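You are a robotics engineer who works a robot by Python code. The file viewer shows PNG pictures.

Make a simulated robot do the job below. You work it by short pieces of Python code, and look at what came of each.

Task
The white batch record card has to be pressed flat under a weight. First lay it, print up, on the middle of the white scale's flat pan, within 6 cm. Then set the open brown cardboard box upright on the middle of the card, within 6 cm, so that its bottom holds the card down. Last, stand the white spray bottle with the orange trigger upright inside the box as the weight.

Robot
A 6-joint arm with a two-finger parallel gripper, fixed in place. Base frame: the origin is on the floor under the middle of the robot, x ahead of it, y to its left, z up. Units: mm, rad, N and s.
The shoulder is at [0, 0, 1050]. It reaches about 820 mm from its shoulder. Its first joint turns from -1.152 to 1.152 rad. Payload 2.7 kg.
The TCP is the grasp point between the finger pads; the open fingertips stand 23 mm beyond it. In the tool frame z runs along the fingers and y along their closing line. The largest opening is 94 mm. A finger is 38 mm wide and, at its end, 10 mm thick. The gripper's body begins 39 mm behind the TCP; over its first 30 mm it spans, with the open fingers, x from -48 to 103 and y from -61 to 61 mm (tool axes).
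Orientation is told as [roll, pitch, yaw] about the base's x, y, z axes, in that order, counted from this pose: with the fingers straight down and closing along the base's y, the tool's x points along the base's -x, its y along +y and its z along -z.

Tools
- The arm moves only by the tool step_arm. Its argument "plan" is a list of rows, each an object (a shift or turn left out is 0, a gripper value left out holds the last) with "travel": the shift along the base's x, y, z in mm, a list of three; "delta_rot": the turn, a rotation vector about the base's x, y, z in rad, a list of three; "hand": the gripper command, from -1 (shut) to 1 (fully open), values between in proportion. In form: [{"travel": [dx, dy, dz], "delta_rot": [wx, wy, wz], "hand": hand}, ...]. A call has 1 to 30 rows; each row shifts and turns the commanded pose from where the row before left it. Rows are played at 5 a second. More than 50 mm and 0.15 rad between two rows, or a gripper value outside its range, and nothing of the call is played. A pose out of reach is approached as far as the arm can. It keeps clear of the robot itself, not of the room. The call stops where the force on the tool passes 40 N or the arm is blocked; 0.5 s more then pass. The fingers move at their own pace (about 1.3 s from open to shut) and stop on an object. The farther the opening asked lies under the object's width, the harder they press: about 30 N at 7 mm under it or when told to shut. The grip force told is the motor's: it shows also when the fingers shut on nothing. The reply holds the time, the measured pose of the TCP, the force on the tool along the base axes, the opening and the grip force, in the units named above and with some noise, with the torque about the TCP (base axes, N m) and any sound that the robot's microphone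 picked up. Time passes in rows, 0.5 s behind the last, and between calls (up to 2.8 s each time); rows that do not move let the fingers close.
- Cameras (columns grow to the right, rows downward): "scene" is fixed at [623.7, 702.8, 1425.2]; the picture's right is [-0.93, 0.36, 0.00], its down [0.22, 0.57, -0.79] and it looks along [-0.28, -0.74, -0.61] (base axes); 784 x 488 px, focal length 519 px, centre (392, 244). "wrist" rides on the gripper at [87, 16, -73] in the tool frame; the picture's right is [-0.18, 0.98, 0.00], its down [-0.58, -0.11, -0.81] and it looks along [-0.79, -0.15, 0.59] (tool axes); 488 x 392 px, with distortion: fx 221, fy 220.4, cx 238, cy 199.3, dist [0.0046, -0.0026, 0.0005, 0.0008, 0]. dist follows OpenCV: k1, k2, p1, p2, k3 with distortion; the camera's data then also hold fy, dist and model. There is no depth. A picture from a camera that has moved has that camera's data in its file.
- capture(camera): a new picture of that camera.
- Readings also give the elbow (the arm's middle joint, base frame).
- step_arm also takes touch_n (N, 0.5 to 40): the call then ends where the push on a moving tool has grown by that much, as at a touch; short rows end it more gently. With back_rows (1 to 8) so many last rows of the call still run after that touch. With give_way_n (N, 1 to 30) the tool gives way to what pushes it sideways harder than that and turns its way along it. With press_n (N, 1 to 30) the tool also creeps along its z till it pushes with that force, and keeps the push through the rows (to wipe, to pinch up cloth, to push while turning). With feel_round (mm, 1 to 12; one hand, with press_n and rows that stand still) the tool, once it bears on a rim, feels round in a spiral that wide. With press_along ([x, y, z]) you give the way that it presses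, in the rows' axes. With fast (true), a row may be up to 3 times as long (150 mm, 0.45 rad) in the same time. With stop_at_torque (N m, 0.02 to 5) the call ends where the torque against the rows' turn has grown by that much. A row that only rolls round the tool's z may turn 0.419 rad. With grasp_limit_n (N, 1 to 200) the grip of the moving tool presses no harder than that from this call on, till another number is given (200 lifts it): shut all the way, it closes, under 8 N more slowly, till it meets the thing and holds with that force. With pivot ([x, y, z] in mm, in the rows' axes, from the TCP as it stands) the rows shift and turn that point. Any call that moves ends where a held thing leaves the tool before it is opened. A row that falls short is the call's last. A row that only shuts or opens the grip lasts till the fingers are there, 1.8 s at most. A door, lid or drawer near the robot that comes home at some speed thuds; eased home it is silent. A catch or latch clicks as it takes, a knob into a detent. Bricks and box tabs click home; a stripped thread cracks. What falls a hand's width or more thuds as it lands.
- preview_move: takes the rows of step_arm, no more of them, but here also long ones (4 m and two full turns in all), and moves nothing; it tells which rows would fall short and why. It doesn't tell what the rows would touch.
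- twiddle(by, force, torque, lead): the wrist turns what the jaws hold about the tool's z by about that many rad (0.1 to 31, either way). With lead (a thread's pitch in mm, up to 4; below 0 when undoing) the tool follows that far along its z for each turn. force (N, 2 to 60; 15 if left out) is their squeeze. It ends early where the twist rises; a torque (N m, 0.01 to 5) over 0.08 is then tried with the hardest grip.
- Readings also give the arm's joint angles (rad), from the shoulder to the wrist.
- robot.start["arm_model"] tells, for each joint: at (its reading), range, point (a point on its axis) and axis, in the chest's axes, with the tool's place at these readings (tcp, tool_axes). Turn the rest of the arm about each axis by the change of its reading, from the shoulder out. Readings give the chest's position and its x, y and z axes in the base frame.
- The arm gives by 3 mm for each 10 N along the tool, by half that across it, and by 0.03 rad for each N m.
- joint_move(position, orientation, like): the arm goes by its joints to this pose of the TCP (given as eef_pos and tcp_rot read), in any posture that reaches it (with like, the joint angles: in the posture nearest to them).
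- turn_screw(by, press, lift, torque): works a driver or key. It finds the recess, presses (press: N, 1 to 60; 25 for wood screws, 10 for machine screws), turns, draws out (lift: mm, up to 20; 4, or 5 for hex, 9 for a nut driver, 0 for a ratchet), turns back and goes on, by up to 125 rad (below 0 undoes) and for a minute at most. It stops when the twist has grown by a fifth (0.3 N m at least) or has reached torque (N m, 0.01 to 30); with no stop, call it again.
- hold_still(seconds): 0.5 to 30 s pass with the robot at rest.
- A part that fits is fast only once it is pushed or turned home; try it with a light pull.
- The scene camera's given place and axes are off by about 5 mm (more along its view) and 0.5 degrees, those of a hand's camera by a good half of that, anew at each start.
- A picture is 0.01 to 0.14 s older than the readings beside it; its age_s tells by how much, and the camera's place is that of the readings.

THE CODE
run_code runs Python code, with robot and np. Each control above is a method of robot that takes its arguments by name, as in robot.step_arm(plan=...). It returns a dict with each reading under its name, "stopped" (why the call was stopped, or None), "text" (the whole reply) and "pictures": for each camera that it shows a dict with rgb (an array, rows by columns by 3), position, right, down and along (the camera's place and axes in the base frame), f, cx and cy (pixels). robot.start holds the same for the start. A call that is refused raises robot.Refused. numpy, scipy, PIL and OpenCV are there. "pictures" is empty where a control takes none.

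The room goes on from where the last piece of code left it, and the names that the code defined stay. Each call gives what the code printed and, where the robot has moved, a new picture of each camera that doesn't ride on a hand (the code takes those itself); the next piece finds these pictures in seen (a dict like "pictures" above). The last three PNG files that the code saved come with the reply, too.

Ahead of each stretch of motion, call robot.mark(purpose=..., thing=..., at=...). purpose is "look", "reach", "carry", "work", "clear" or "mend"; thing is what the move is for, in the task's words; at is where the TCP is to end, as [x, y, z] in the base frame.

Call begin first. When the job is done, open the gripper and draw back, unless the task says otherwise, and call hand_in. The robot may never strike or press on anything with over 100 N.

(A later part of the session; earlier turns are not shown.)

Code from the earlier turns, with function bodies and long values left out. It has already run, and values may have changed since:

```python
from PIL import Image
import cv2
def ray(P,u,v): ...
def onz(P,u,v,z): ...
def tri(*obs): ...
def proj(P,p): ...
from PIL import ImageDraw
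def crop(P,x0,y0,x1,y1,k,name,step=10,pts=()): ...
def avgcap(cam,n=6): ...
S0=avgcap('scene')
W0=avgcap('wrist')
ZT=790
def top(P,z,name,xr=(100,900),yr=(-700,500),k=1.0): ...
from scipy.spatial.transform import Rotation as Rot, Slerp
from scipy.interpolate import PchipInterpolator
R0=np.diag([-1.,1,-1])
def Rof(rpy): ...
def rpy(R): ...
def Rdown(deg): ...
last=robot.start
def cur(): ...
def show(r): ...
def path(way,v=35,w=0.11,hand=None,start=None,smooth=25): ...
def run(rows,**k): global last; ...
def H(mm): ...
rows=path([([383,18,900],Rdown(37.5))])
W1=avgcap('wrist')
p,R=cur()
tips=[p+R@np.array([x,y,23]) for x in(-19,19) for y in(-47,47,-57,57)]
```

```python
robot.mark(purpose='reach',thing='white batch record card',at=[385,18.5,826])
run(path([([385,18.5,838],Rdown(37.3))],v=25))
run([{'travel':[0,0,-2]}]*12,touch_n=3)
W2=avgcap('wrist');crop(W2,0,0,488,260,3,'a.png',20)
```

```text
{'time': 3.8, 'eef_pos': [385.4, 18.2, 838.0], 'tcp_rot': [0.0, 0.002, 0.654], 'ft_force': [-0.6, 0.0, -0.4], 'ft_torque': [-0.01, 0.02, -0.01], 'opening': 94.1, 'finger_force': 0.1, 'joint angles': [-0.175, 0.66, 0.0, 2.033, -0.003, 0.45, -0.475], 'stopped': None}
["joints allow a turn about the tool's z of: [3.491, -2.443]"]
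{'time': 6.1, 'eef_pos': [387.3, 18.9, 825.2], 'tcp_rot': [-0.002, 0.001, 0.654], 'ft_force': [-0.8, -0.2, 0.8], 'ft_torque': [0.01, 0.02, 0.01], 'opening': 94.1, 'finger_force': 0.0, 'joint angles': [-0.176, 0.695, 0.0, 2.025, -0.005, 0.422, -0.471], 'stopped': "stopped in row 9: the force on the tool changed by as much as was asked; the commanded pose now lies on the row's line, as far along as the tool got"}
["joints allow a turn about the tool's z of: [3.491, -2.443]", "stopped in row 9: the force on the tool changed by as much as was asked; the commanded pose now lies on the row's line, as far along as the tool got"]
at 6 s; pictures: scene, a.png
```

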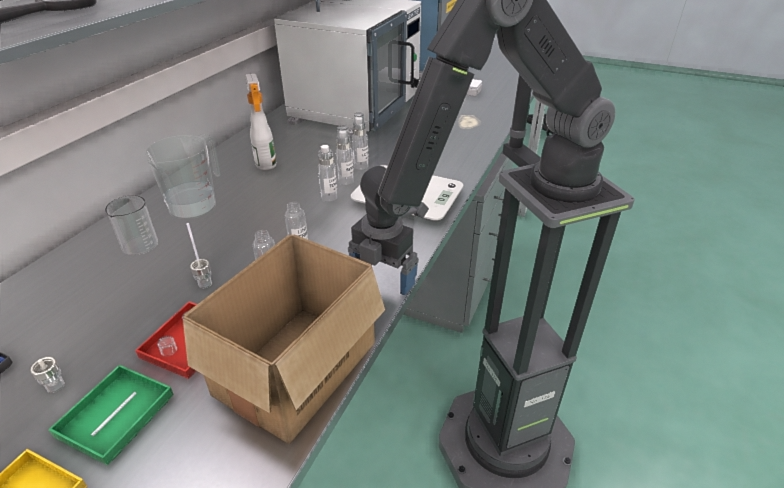

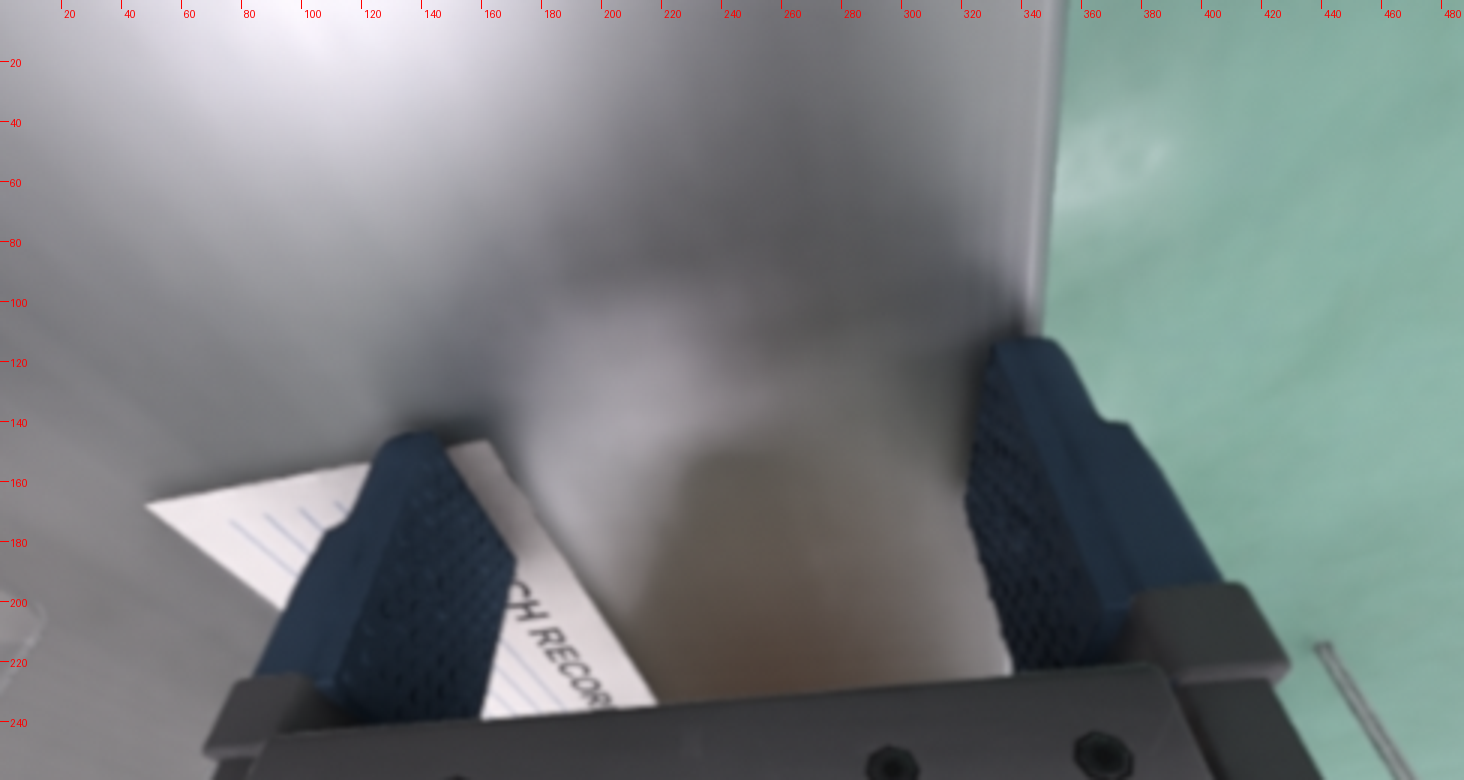

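```python
ZT=802.5
S2=avgcap('scene');W2b=avgcap('wrist')
a=[onz(W2,u,v,ZT) for u,v in[(47.5,168),(161.5,145.5),(219,234)]]
print(a,np.linalg.norm(a[1]-a[0]),np.degrees(np.arctan2(*(a[1]-a[0])[1::-1])),np.degrees(np.arctan2(*(a[2]-a[1])[1::-1])))
print(np.abs(W2b['rgb'].astype(float)-W2['rgb']).max())
print([onz(W2,u,v,ZT) for u,v in[(354.5,0),(346.5,110),(349,0),(342,100)]])
crop(S2,220,130,480,380,4,'a.png')
top(W2b,ZT,'b.png',(280,600),(-160,160),3)
d=np.abs(S2['rgb'].astype(float)-S0['rgb']).max(2);Image.fromarray(np.clip(d*4,0,255).astype('u1')).resize((1568,976)).save('c.png')
```

```text
[array([447.9, -81.4, 802.5]), array([397.7, -21.7, 802.5]), array([481.4,  48. , 802.5])] 77.95304773590333 130.0419980818431 39.8357978949052
11.0
[array([306.5,  22.9, 802.5]), array([336.1,  52.5, 802.5]), array([307.3,  21.3, 802.5]), array([333.4,  46.7, 802.5])]
at 6 s; pictures: a.png, b.png, c.png
```

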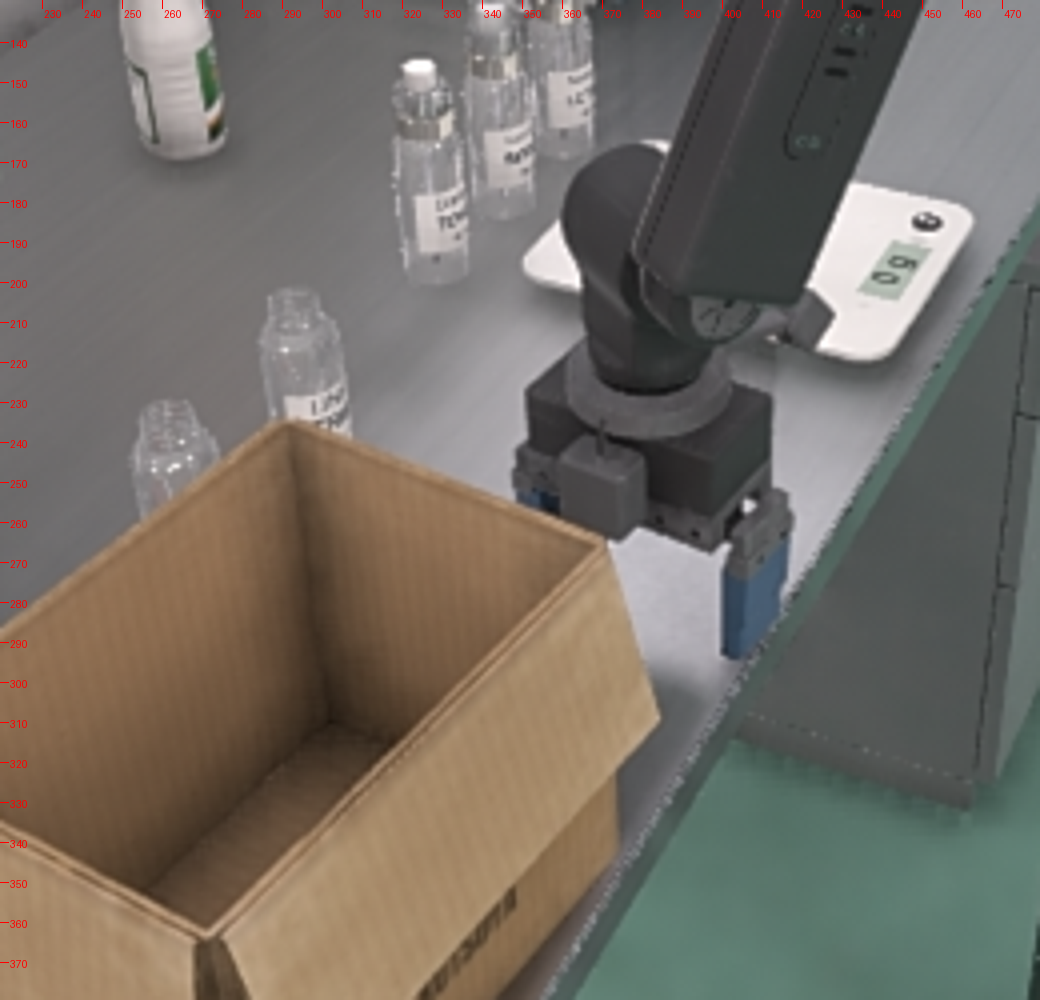

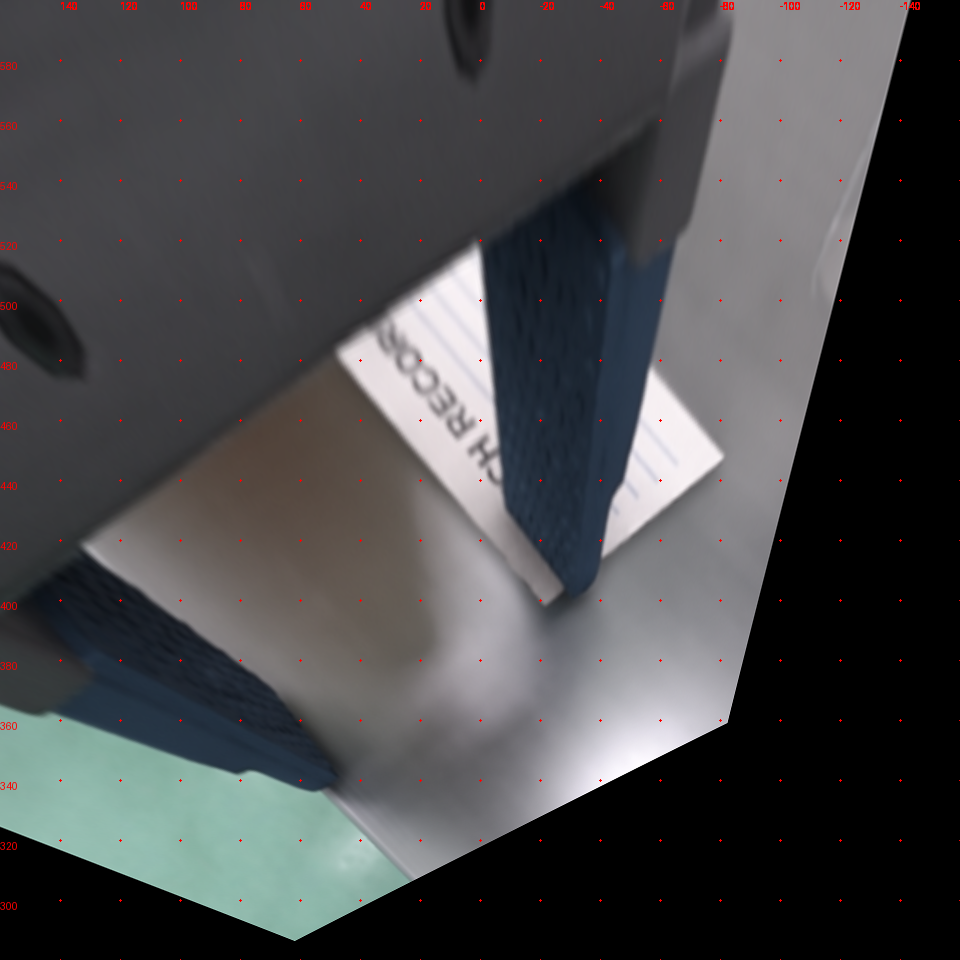

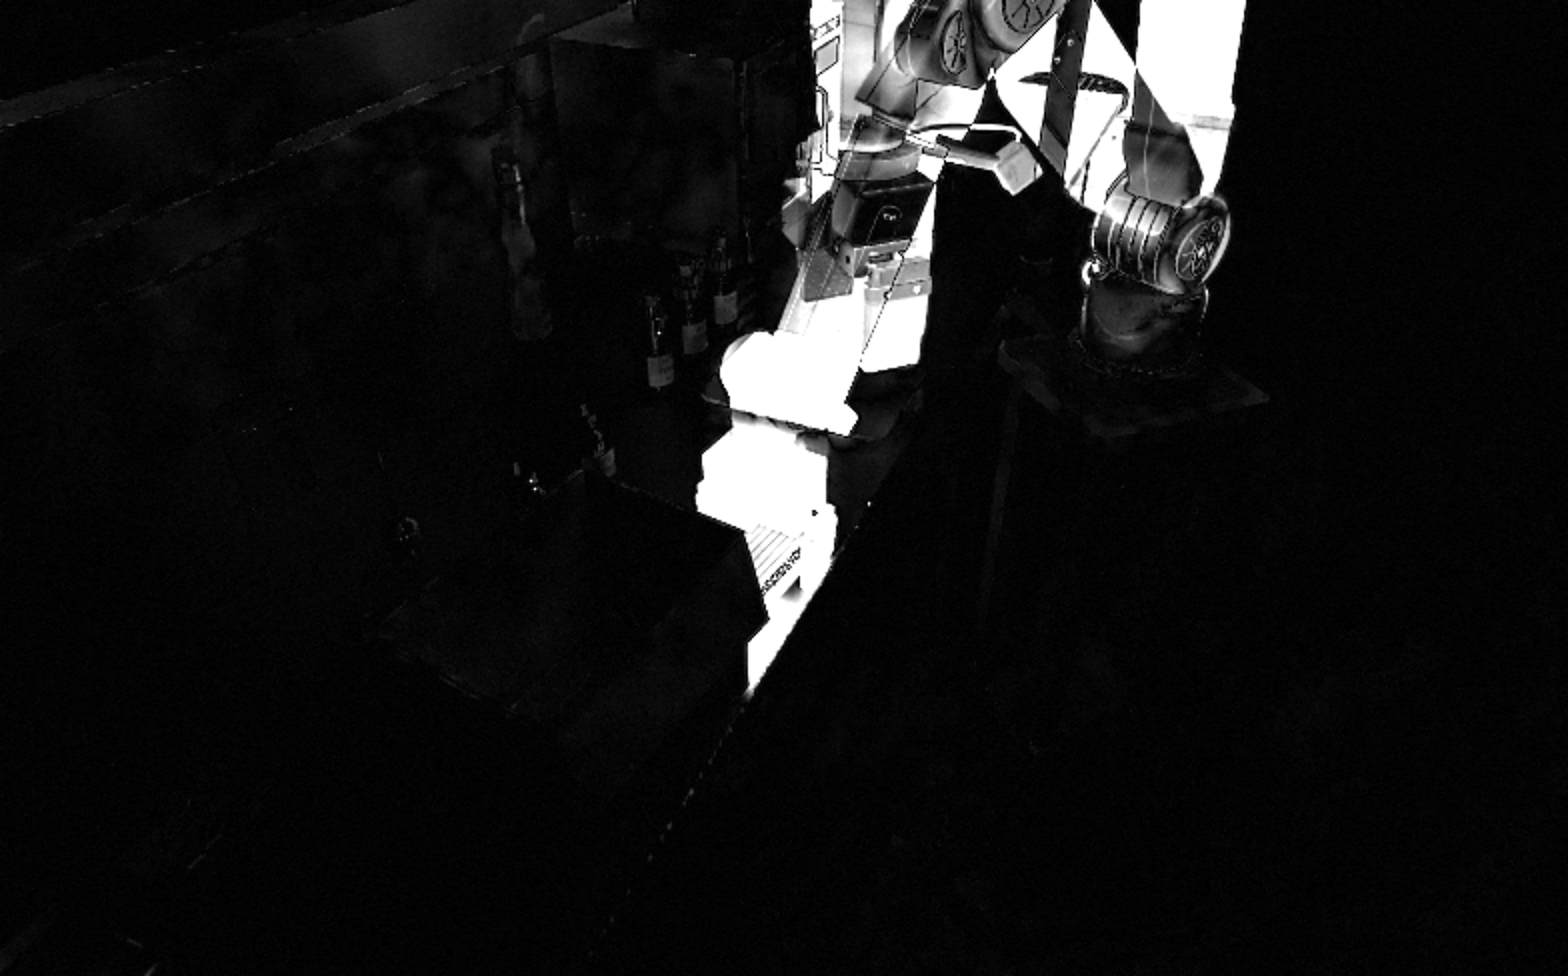

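```python
from scipy.optimize import least_squares
p2,R2=cur()
W2=W2b
def fix(P,x):
    Q=dict(P);w='dist' in P;x=x[6:12] if w else x[:6]
    A=np.array([P['right'],P['down'],P['along']]).T
    Q['position']=np.array(P['position'])+A@x[:3]
    B=A@Rot.from_rotvec(x[3:6]).as_matrix()
    Q['right'],Q['down'],Q['along']=B.T
    return Q
ps,Rs_=np.array(robot.start['eef_pos']),Rof(robot.start['tcp_rot'])
PT={'BL':([(W0,117,37),(W1,154,5.3),(S0,383.5,253.5)],ZT),
'BR':([(W0,192,94),(W1,212.3,160.7)],ZT),
'TR':([(W0,218.7,59),(W1,287,150.5)],ZT),
'Ab':([(W0,265.8,75),(W1,314,191.5),(S0,374,341.5)],ZT),
'Bb':([(W0,212,131),(W1,200,203.5)],ZT),
'At':([(S0,369.5,265),(W0,275.5,138)],None),
'Bt':([(S0,291,235),(W0,207,191)],None),
'flap':([(S0,384,309.5),(W0,284.5,94.5)],None),
'straw':([(S0,186.7,222.5),(W0,172.5,227.5)],None),
'letterB':([(S0,405.5,269),(W0,147,9),(W1,258,20)],ZT),
}
KN=[(W2,143,143,p2,R2,[19,-1,23]),(W2,172,186,p2,R2,[-19,-1,23]),(W2,330.3,114,p2,R2,[19,1,23]),(W2,321,166,p2,R2,[-19,1,23]),(S2,399.7,292.5,p2,R2,[-19,1,23]),(S0,400.5,150.5,ps,Rs_,[-19,-1,23]),(S0,426.5,146.5,ps,Rs_,[19,-1,23])]
def BA():
    global CAL
    names=list(PT)
    x0=np.r_[np.zeros(12),49,np.concatenate([tri(*PT[n][0])[0] for n in names])]
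    def res(x):
        r=list(x[:12]/np.array([4,4,9,.009,.009,.009,2.5,2.5,4,.005,.005,.005]))+[(x[12]-48)/1.]
        for i,n in enumerate(names):
            p=x[13+3*i:16+3*i]
            for P,u,v in PT[n][0]: r+=list((proj(fix(P,x),p)-[u,v])/.8)
            if PT[n][1]: r.append((p[2]-PT[n][1])/.7)
        for P,u,v,p,R,t in KN: r+=list((proj(fix(P,x),p+R@(np.array(t)*[1,x[12],1]))-[u,v])/1.5)
        return np.array(r)
    s=least_squares(res,x0,x_scale='jac');CAL=s.x[:12]
    print(s.cost,[round(v,4) for v in s.x[:13].tolist()])
    for i,n in enumerate(names):print(n,s.x[13+3*i:16+3*i])
BA()
F=lambda P:fix(P,CAL)
a=[onz(F(W2),u,v,ZT) for u,v in[(47.5,168),(161.5,145.5),(219,234)]];print(a,np.linalg.norm(a[1]-a[0]))
crop(W0,90,100,200,200,9,'a.png');crop(W1,0,100,110,250,7,'b.png');crop(S0,240,190,320,270,10,'c.png')
```

```text
9.599825218443844 [0.1703, -1.2966, 0.4255, 0.0067, -0.0054, 0.0035, -1.6437, -1.4863, 3.38, -0.0113, 0.006, -0.0003, 48.1244]
BL [361.  -49.5 802.5]
BR [462.2  27.8 802.6]
TR [415.4  88.6 802.6]
Ab [453.2 159.2 802.7]
Bb [543.6  42.3 802.6]
At [454.5 158.4 959.8]
Bt [543.5  43.7 958.5]
flap [441.9 178.7 887.2]
straw [694.8 -87.8 934.2]
letterB [339.2   8.6 802.3]
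[array([447.8, -79. , 802.5]), array([398.6, -21.1, 802.5]), array([482.1,  48.2, 802.5])] 75.93514365973834
at 6 s; pictures: a.png, b.png, c.png
```

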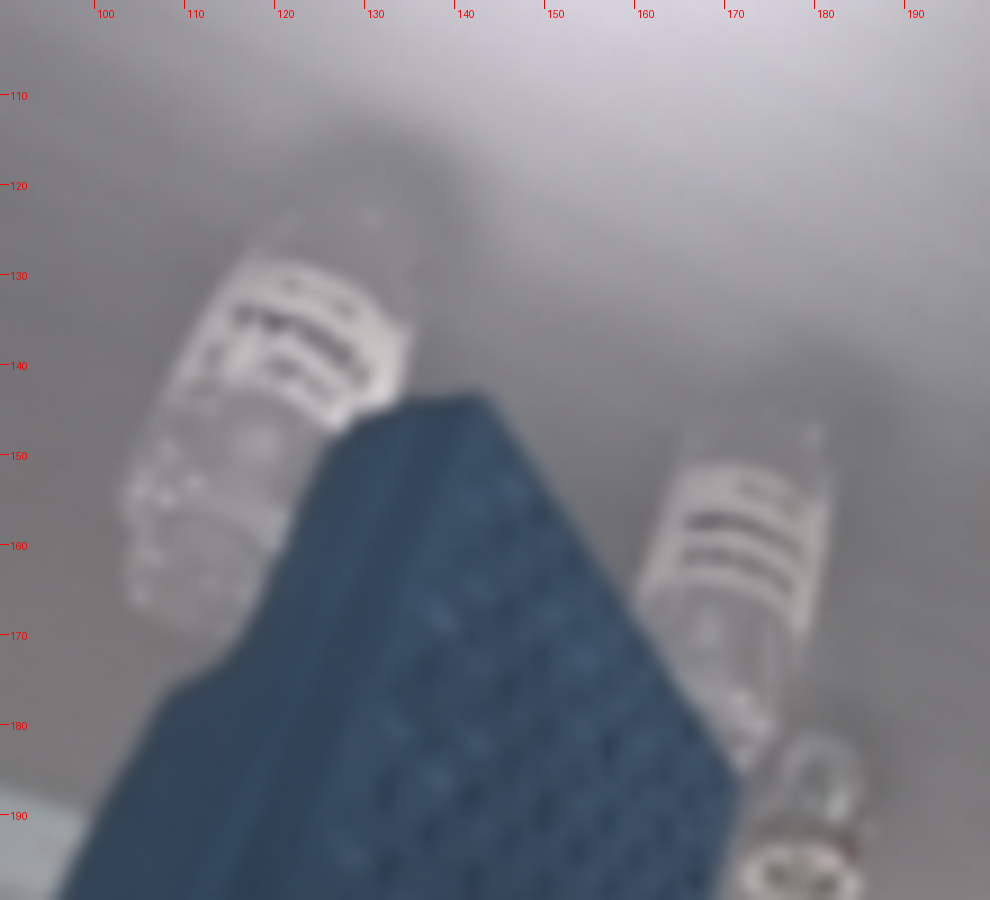

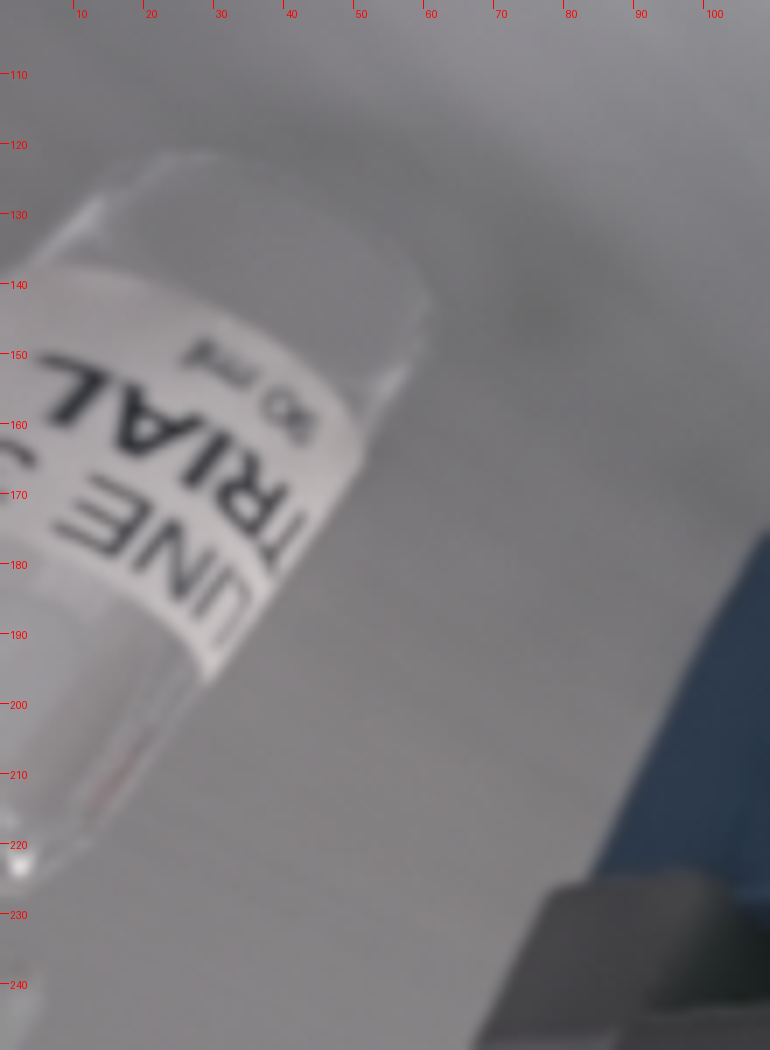

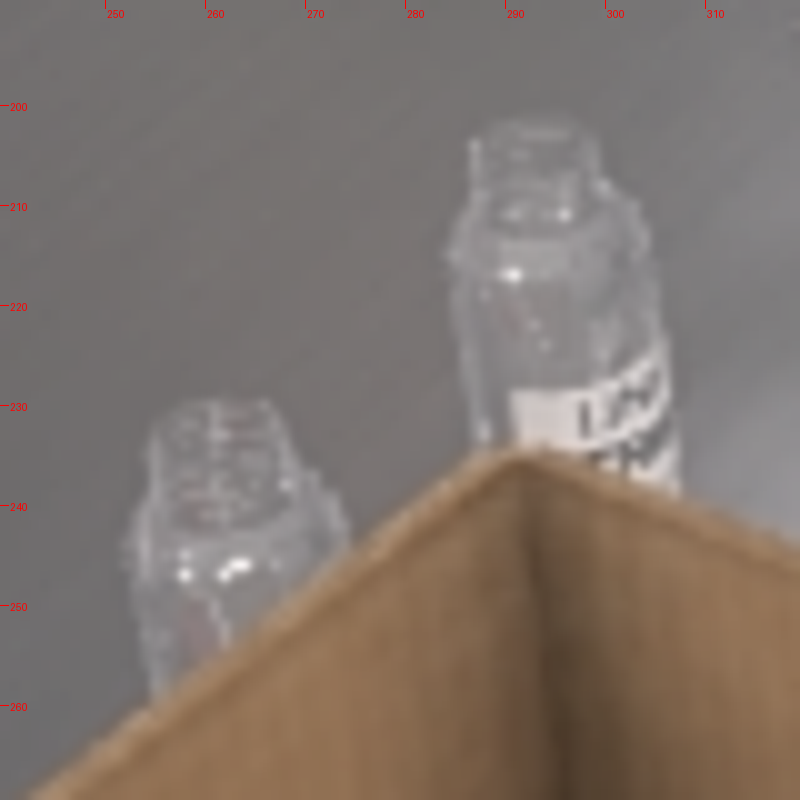

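```python
b4=tri((F(S0),292.7,204.5),(F(W0),110,164));print(b4)
print(onz(F(W1),39,137,ZT+2),onz(F(W0),129,128,ZT+2),[onz(F(W1),u,v,ZT+3) for u,v in[(26,121),(45,127),(56,135),(61,145)]])
b5=onz(F(S0),261,233.5,b4[0][2]);print(b5)
ax=(a[2]-a[1]);ax/=np.linalg.norm(ax);print(np.degrees(np.arctan2(ax[1],ax[0])))
cc=(a[0]+a[1])/2+63.5*ax;print('card c',cc)
Rg=Rdown(39.8);g=cc-8*ax+[0,0,23]
f1=onz(F(W0),258,95.5,887);f2=onz(F(W0),200,153,887)
for n,q in[('b4',b4[0]),('b5',b5),('flap1',f1),('flap2',f2),('At',[454.5,158.4,960]),('Bt',[543.5,43.7,959])]: print(n,np.array(q),Rg.T@(np.array(q)-g))
```

```text
(array([ 510. , -131.7,  899.7]), [1.2, 1.2])
[ 505.5 -126.4  804.5] [ 504.9 -120.2  804.5] [array([ 488.7, -132.5,  805.5]), array([ 488.7, -119. ,  805.5]), array([ 494.5, -111.6,  805.5]), array([ 506.3, -109. ,  805.5])]
[581.1 -61.8 899.7]
39.70662294818181
card c [472.1  -9.5 802.5]
b4 [ 510.  -131.7  899.7] [  41.1 -118.2  -74.2]
b5 [581.1 -61.8 899.7] [ -58.3 -110.   -74.2]
flap1 [436.9 142.7 887. ] [-78.5 139.4 -61.5]
flap2 [523.8  30.8 887. ] [-73.6  -2.2 -61.5]
At [454.5 158.4 960. ] [-102.   140.2 -134.5]
Bt [543.5  43.7 959. ] [ -97.    -4.9 -133.5]
at 6 s; pictures: none, as the robot has not moved
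```

```python
g=cc-6*ax+[0,0,23]
robot.mark(purpose='mend',thing='white batch record card',at=g.round().tolist())
p,R=cur()
run(path([(p+[1,0,12],None),((p+g)/2+[0,0,20],Rdown(38.7)),(g+[0,0,7],Rdown(39.7))],v=18))
W3=avgcap('wrist');crop(W3,0,0,488,260,3,'a.png',20)
```

```text
{'time': 8.0, 'eef_pos': [466.4, -13.2, 833.0], 'tcp_rot': [0.006, -0.003, 0.682], 'ft_force': [0.1, -0.4, -0.1], 'ft_torque': [-0.01, 0.04, -0.03], 'opening': 94.1, 'finger_force': 0.0, 'joint angles': [-0.075, 0.822, 0.0, 1.693, 0.01, 0.627, -0.618], 'stopped': None}
["joints allow a turn about the tool's z of: [3.491, -2.269]"]
at 8 s; pictures: scene, a.png
```

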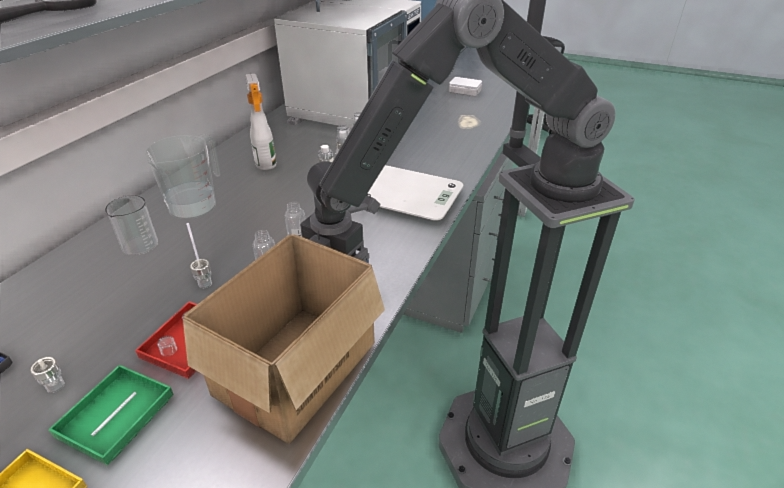

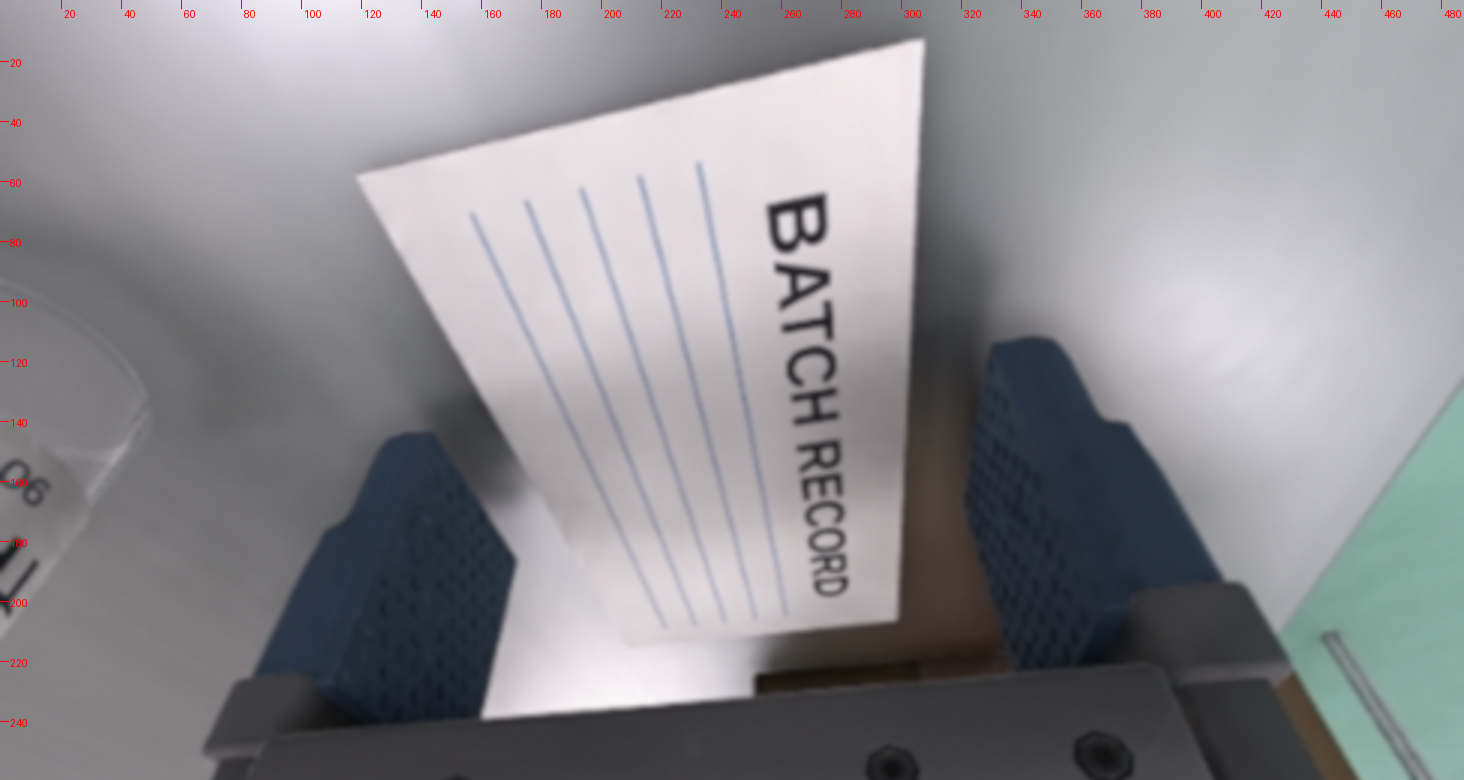

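```python
c4=[onz(F(W3),u,v,ZT) for u,v in[(118,58),(307.5,12),(299,206),(209.5,215)]]
print(c4,np.mean(c4,0),np.degrees(np.arctan2(*(c4[2]-c4[1]+c4[3]-c4[0])[1::-1])))
robot.mark(purpose='reach',thing='white batch record card',at=g.round().tolist())
p,R=cur()
dr=Rot.from_matrix(Rdown(39.7)@R.T).as_rotvec()
rows=[{'travel':[0,0,-2],'delta_rot':(dr/3).tolist()}]*3+[{}]*4
run(rows,press_n=5)
W4=avgcap('wrist',3);crop(W4,0,0,488,260,3,'a.png',20)
```

```text
[array([447.8, -79. , 802.5]), array([399.4, -21.3, 802.5]), array([497.1,  61.3, 802.5]), array([544.6,   2.2, 802.5])] [472.2  -9.2 802.5] 40.107902857327126
{'time': 9.6, 'eef_pos': [466.7, -13.7, 823.1], 'tcp_rot': [0.001, -0.001, 0.697], 'ft_force': [1.1, -1.1, 4.3], 'ft_torque': [0.05, 0.12, -0.03], 'opening': 93.7, 'finger_force': 0.1, 'joint angles': [-0.077, 0.845, 0.0, 1.688, 0.0, 0.609, -0.621], 'stopped': None}
['mean force: [0.01, -0.73, 6.09]', "joints allow a turn about the tool's z of: [3.491, -2.269]"]
at 10 s; pictures: scene, a.png
```

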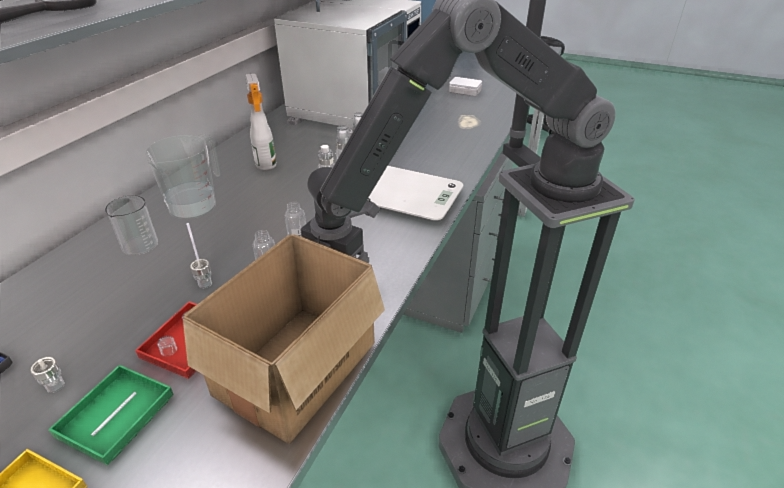

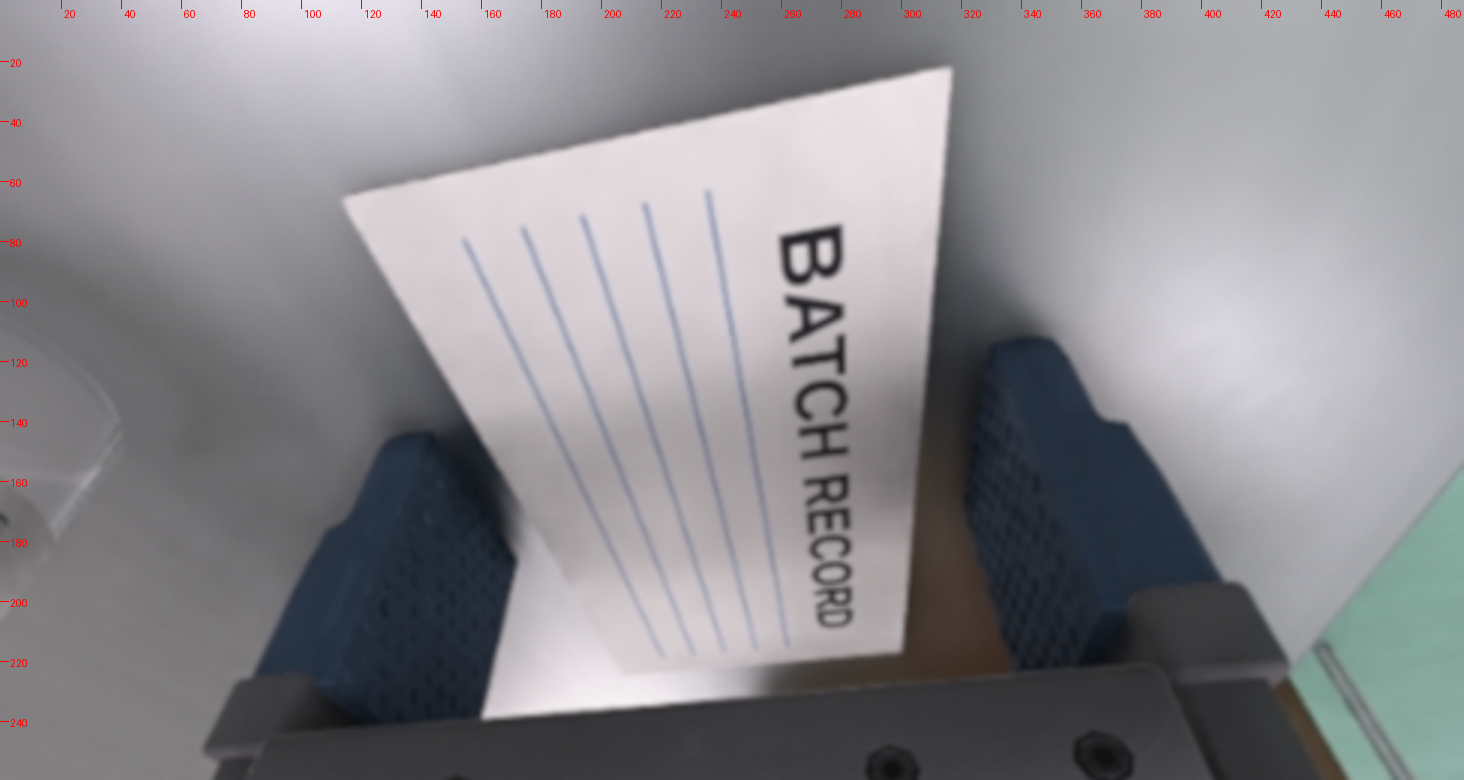

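```python
run([{'delta_rot':(0.004*ax).tolist(),'hand':H(66)}]+[{}]*5,grasp_limit_n=6)
W5=avgcap('wrist',3);crop(W5,0,0,488,260,3,'a.png',20)
```

```text
{'time': 11.3, 'eef_pos': [466.5, -13.5, 823.1], 'tcp_rot': [0.001, -0.001, 0.697], 'ft_force': [-0.8, -0.1, 5.6], 'ft_torque': [0.11, -0.01, -0.03], 'opening': 76.1, 'finger_force': 0.1, 'joint angles': [-0.077, 0.845, 0.0, 1.688, 0.0, 0.609, -0.621], 'stopped': None}
['mean force: [-0.65, 0.06, 5.33]', "joints allow a turn about the tool's z of: [3.491, -2.269]"]
at 11 s; pictures: scene, a.png
```

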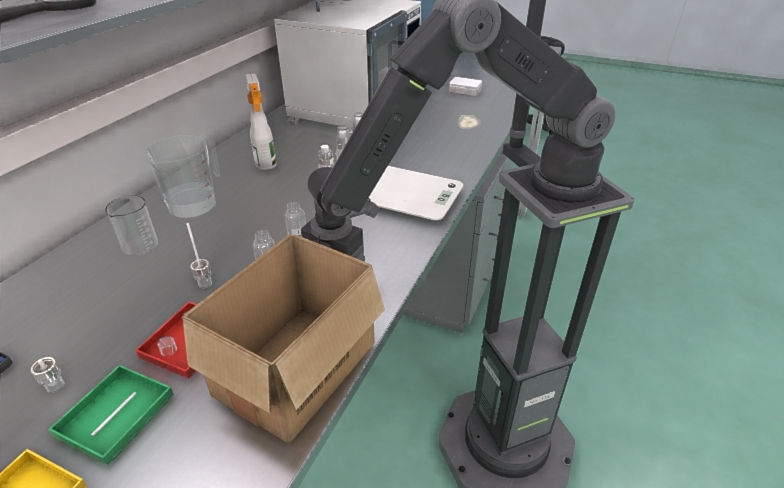

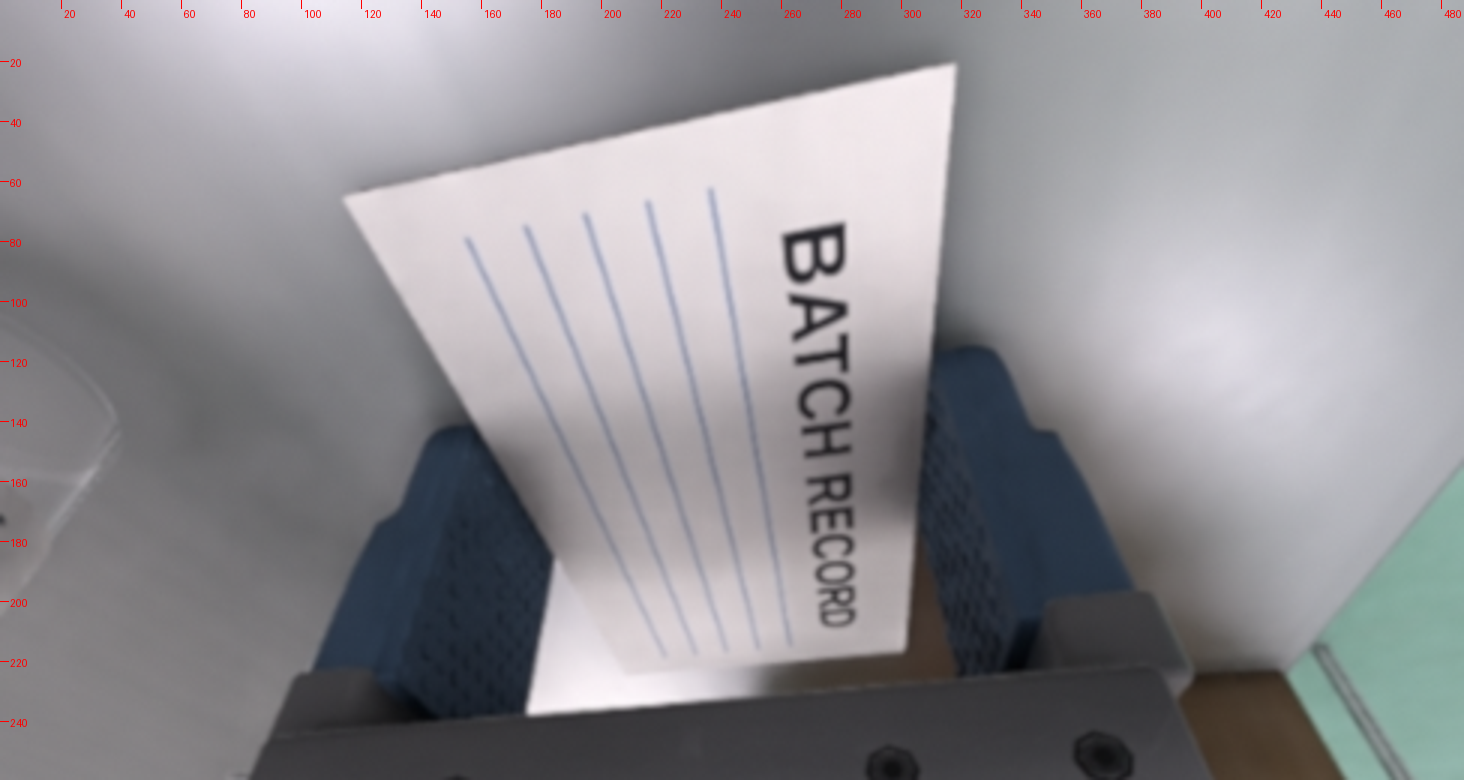

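```python
r=robot.capture(camera='wrist');print(r['text'])
last=robot.hold_still(seconds=0.5);show(last)
W5=avgcap('wrist',3);crop(W5,0,0,488,260,3,'a.png',20)
```

```text
taken
{'time': 11.8, 'eef_pos': [466.5, -13.5, 823.1], 'tcp_rot': [0.001, 0.001, 0.699], 'ft_force': [-1.0, -0.4, 5.4], 'ft_torque': [-0.01, 0.01, -0.01], 'opening': 75.5, 'finger_force': 8.2, 'joint angles': [-0.077, 0.845, 0.0, 1.688, 0.0, 0.609, -0.623], 'stopped': None}
['mean force: [-0.99, -0.34, 5.74]']
at 12 s; pictures: scene, a.png
```

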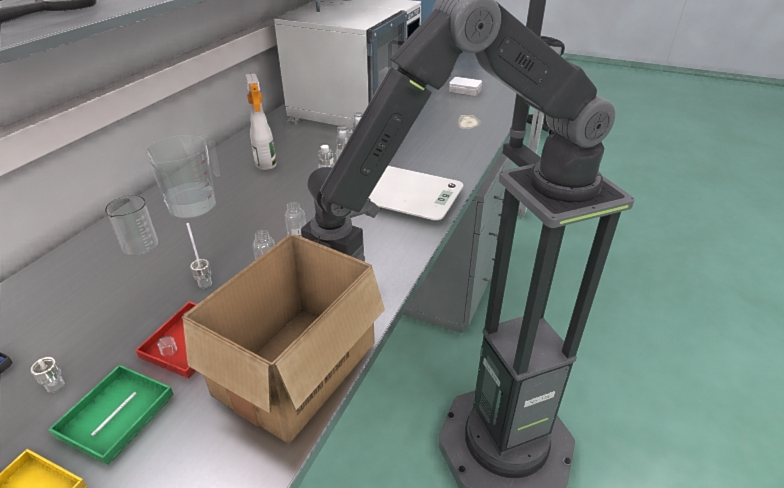

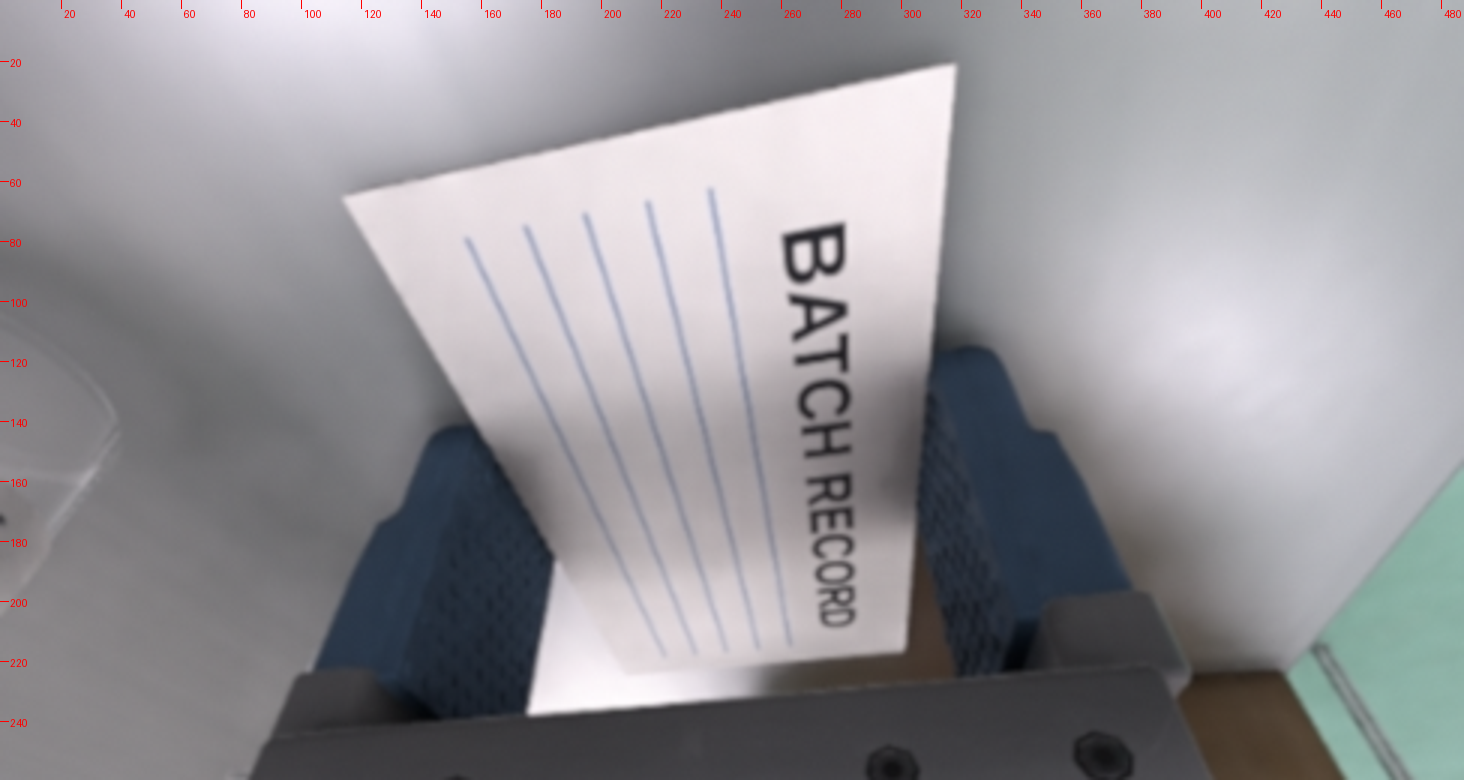

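```python
S5=avgcap('scene')
def ud(p): return np.array([(p[0]+p[1])/2**.5,(p[0]-p[1])/2**.5,p[2]])
def xy(u,r,z): return np.array([(u+r)/2**.5,(u-r)/2**.5,z])
Sm=dict(S0);Sm['rgb']=np.maximum(S0['rgb'],S5['rgb'])
for z in(812,820,828):
    out=[]
    for P,seed in((F(Sm),(405,190)),(F(W0),(1,60))):
        m=(P['rgb'].min(2)>195).astype('u1');n,l=cv2.connectedComponents(m);m=(l==l[seed[1],seed[0]]).astype('u1')
        c=max(cv2.findContours(m,cv2.RETR_EXTERNAL,cv2.CHAIN_APPROX_NONE)[0],key=len)[:,0]
        q=np.array([ud(onz(P,u,v,z)) for u,v in c]);out.append((q.min(0),q.max(0)))
        if len(out)==1: print(cv2.minAreaRect(q[:,:2].astype('f4')))
    print(z,out,'button',ud(onz(F(S0),451,185,z)),'disp',ud(onz(F(S0),438,196,z)))
for u,v in[(328.5,195),(345.5,179),(360.5,165)]:print(onz(F(S0),u,v,ZT),ud(onz(F(S0),u,v,ZT)))
top(F(Sm),820,'a.png',(60,440),(-440,-40),2.5);top(F(W0),820,'b.png',(60,440),(-440,-40),2.5)
```

```text
((-3.9473419189453125, 335.022216796875), (173.44021606445312, 221.57046508789062), 0.15230602025985718)
812 [(array([-90.6, 224.4, 812. ]), array([ 83. , 445.9, 812. ])), (array([ 79.4, 386.2, 812. ]), array([ 85.1, 436.3, 812. ]))] button [-64. 251. 812.] disp [ -6.8 261.8 812. ]
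((8.311592102050781, 329.9320983886719), (171.18031311035156, 218.68344116210938), 0.1523081511259079)
820 [(array([-77.2, 220.7, 820. ]), array([ 94.1, 439.4, 820. ])), (array([ 84. , 379.8, 820. ]), array([ 89.6, 428.8, 820. ]))] button [-51. 247. 820.] disp [  5.5 257.7 820. ]
((20.57049560546875, 324.84197998046875), (168.92037963867188, 215.79640197753906), 0.15231028199195862)
828 [(array([-63.8, 217.1, 828. ]), array([105.2, 432.9, 828. ])), (array([ 88.6, 373.3, 828. ]), array([ 94.1, 421.3, 828. ]))] button [-37.9 243.  828. ] disp [ 17.8 253.5 828. ]
[ 404.5 -298.2  802.5] [ 75.2 496.9 802.5]
[ 347.4 -354.   802.5] [ -4.6 496.  802.5]
[ 292.5 -407.3  802.5] [-81.2 494.8 802.5]
at 12 s; pictures: a.png, b.png
```

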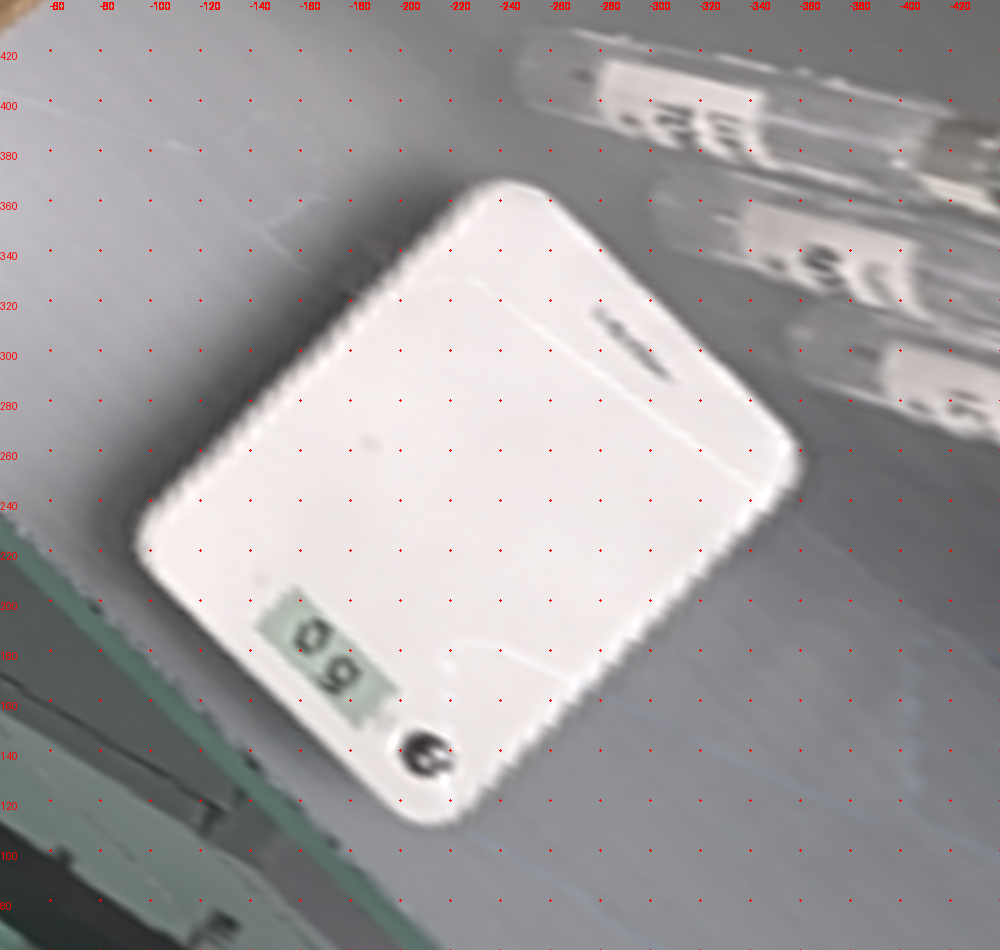

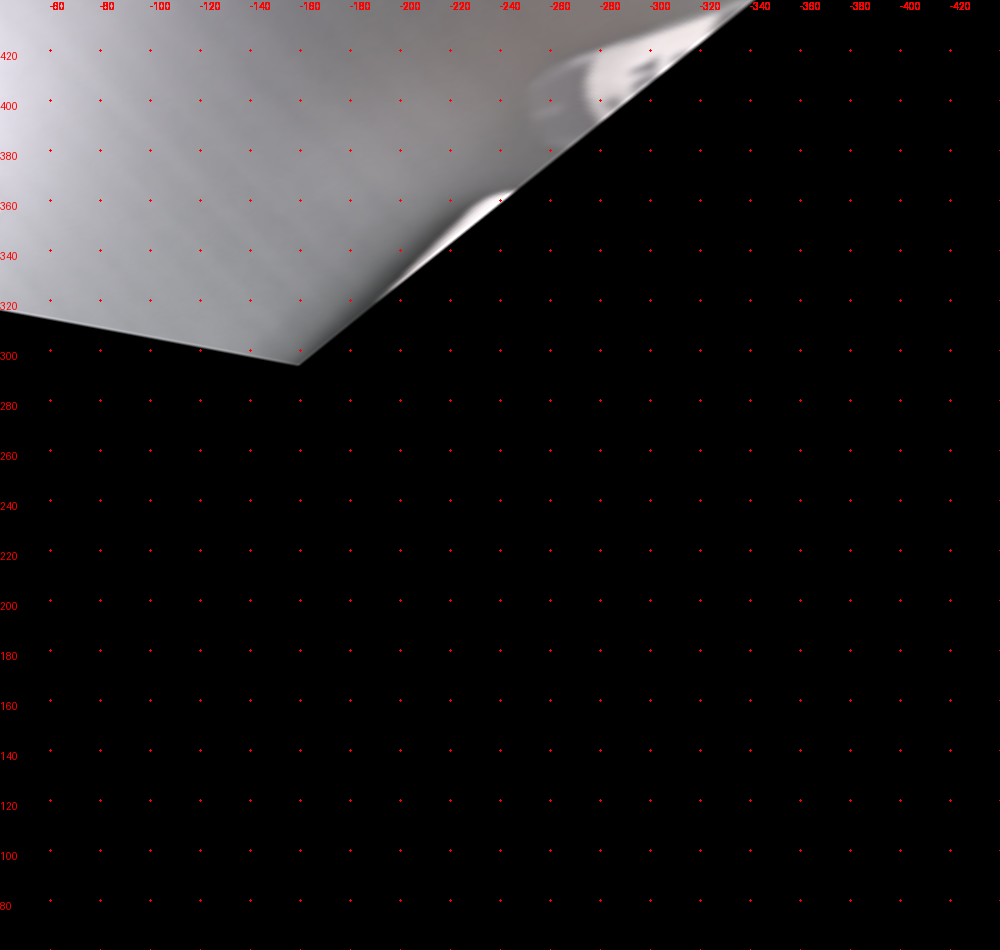

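```python
tgt=xy(-3,340,841)
robot.mark(purpose='carry',thing='white batch record card',at=tgt.round().tolist())
run([{'travel':[0,0,2]},{'travel':[0,0,3]},{'travel':[-1,-0.5,6]},{'travel':[-3,-2,8]},{'travel':[-4,-3,7]}])
W6=avgcap('wrist',3);crop(W6,0,0,488,260,3,'a.png',20)
```

```text
{'time': 13.1, 'eef_pos': [460.2, -17.3, 847.4], 'tcp_rot': [0.001, 0.0, 0.698], 'ft_force': [-0.9, 0.4, -0.6], 'ft_torque': [0.03, 0.05, -0.03], 'opening': 75.4, 'finger_force': 7.6, 'joint angles': [-0.068, 0.771, 0.0, 1.731, 0.0, 0.639, -0.632], 'stopped': None}
["joints allow a turn about the tool's z of: [3.665, -2.269]"]
at 13 s; pictures: scene, a.png
```

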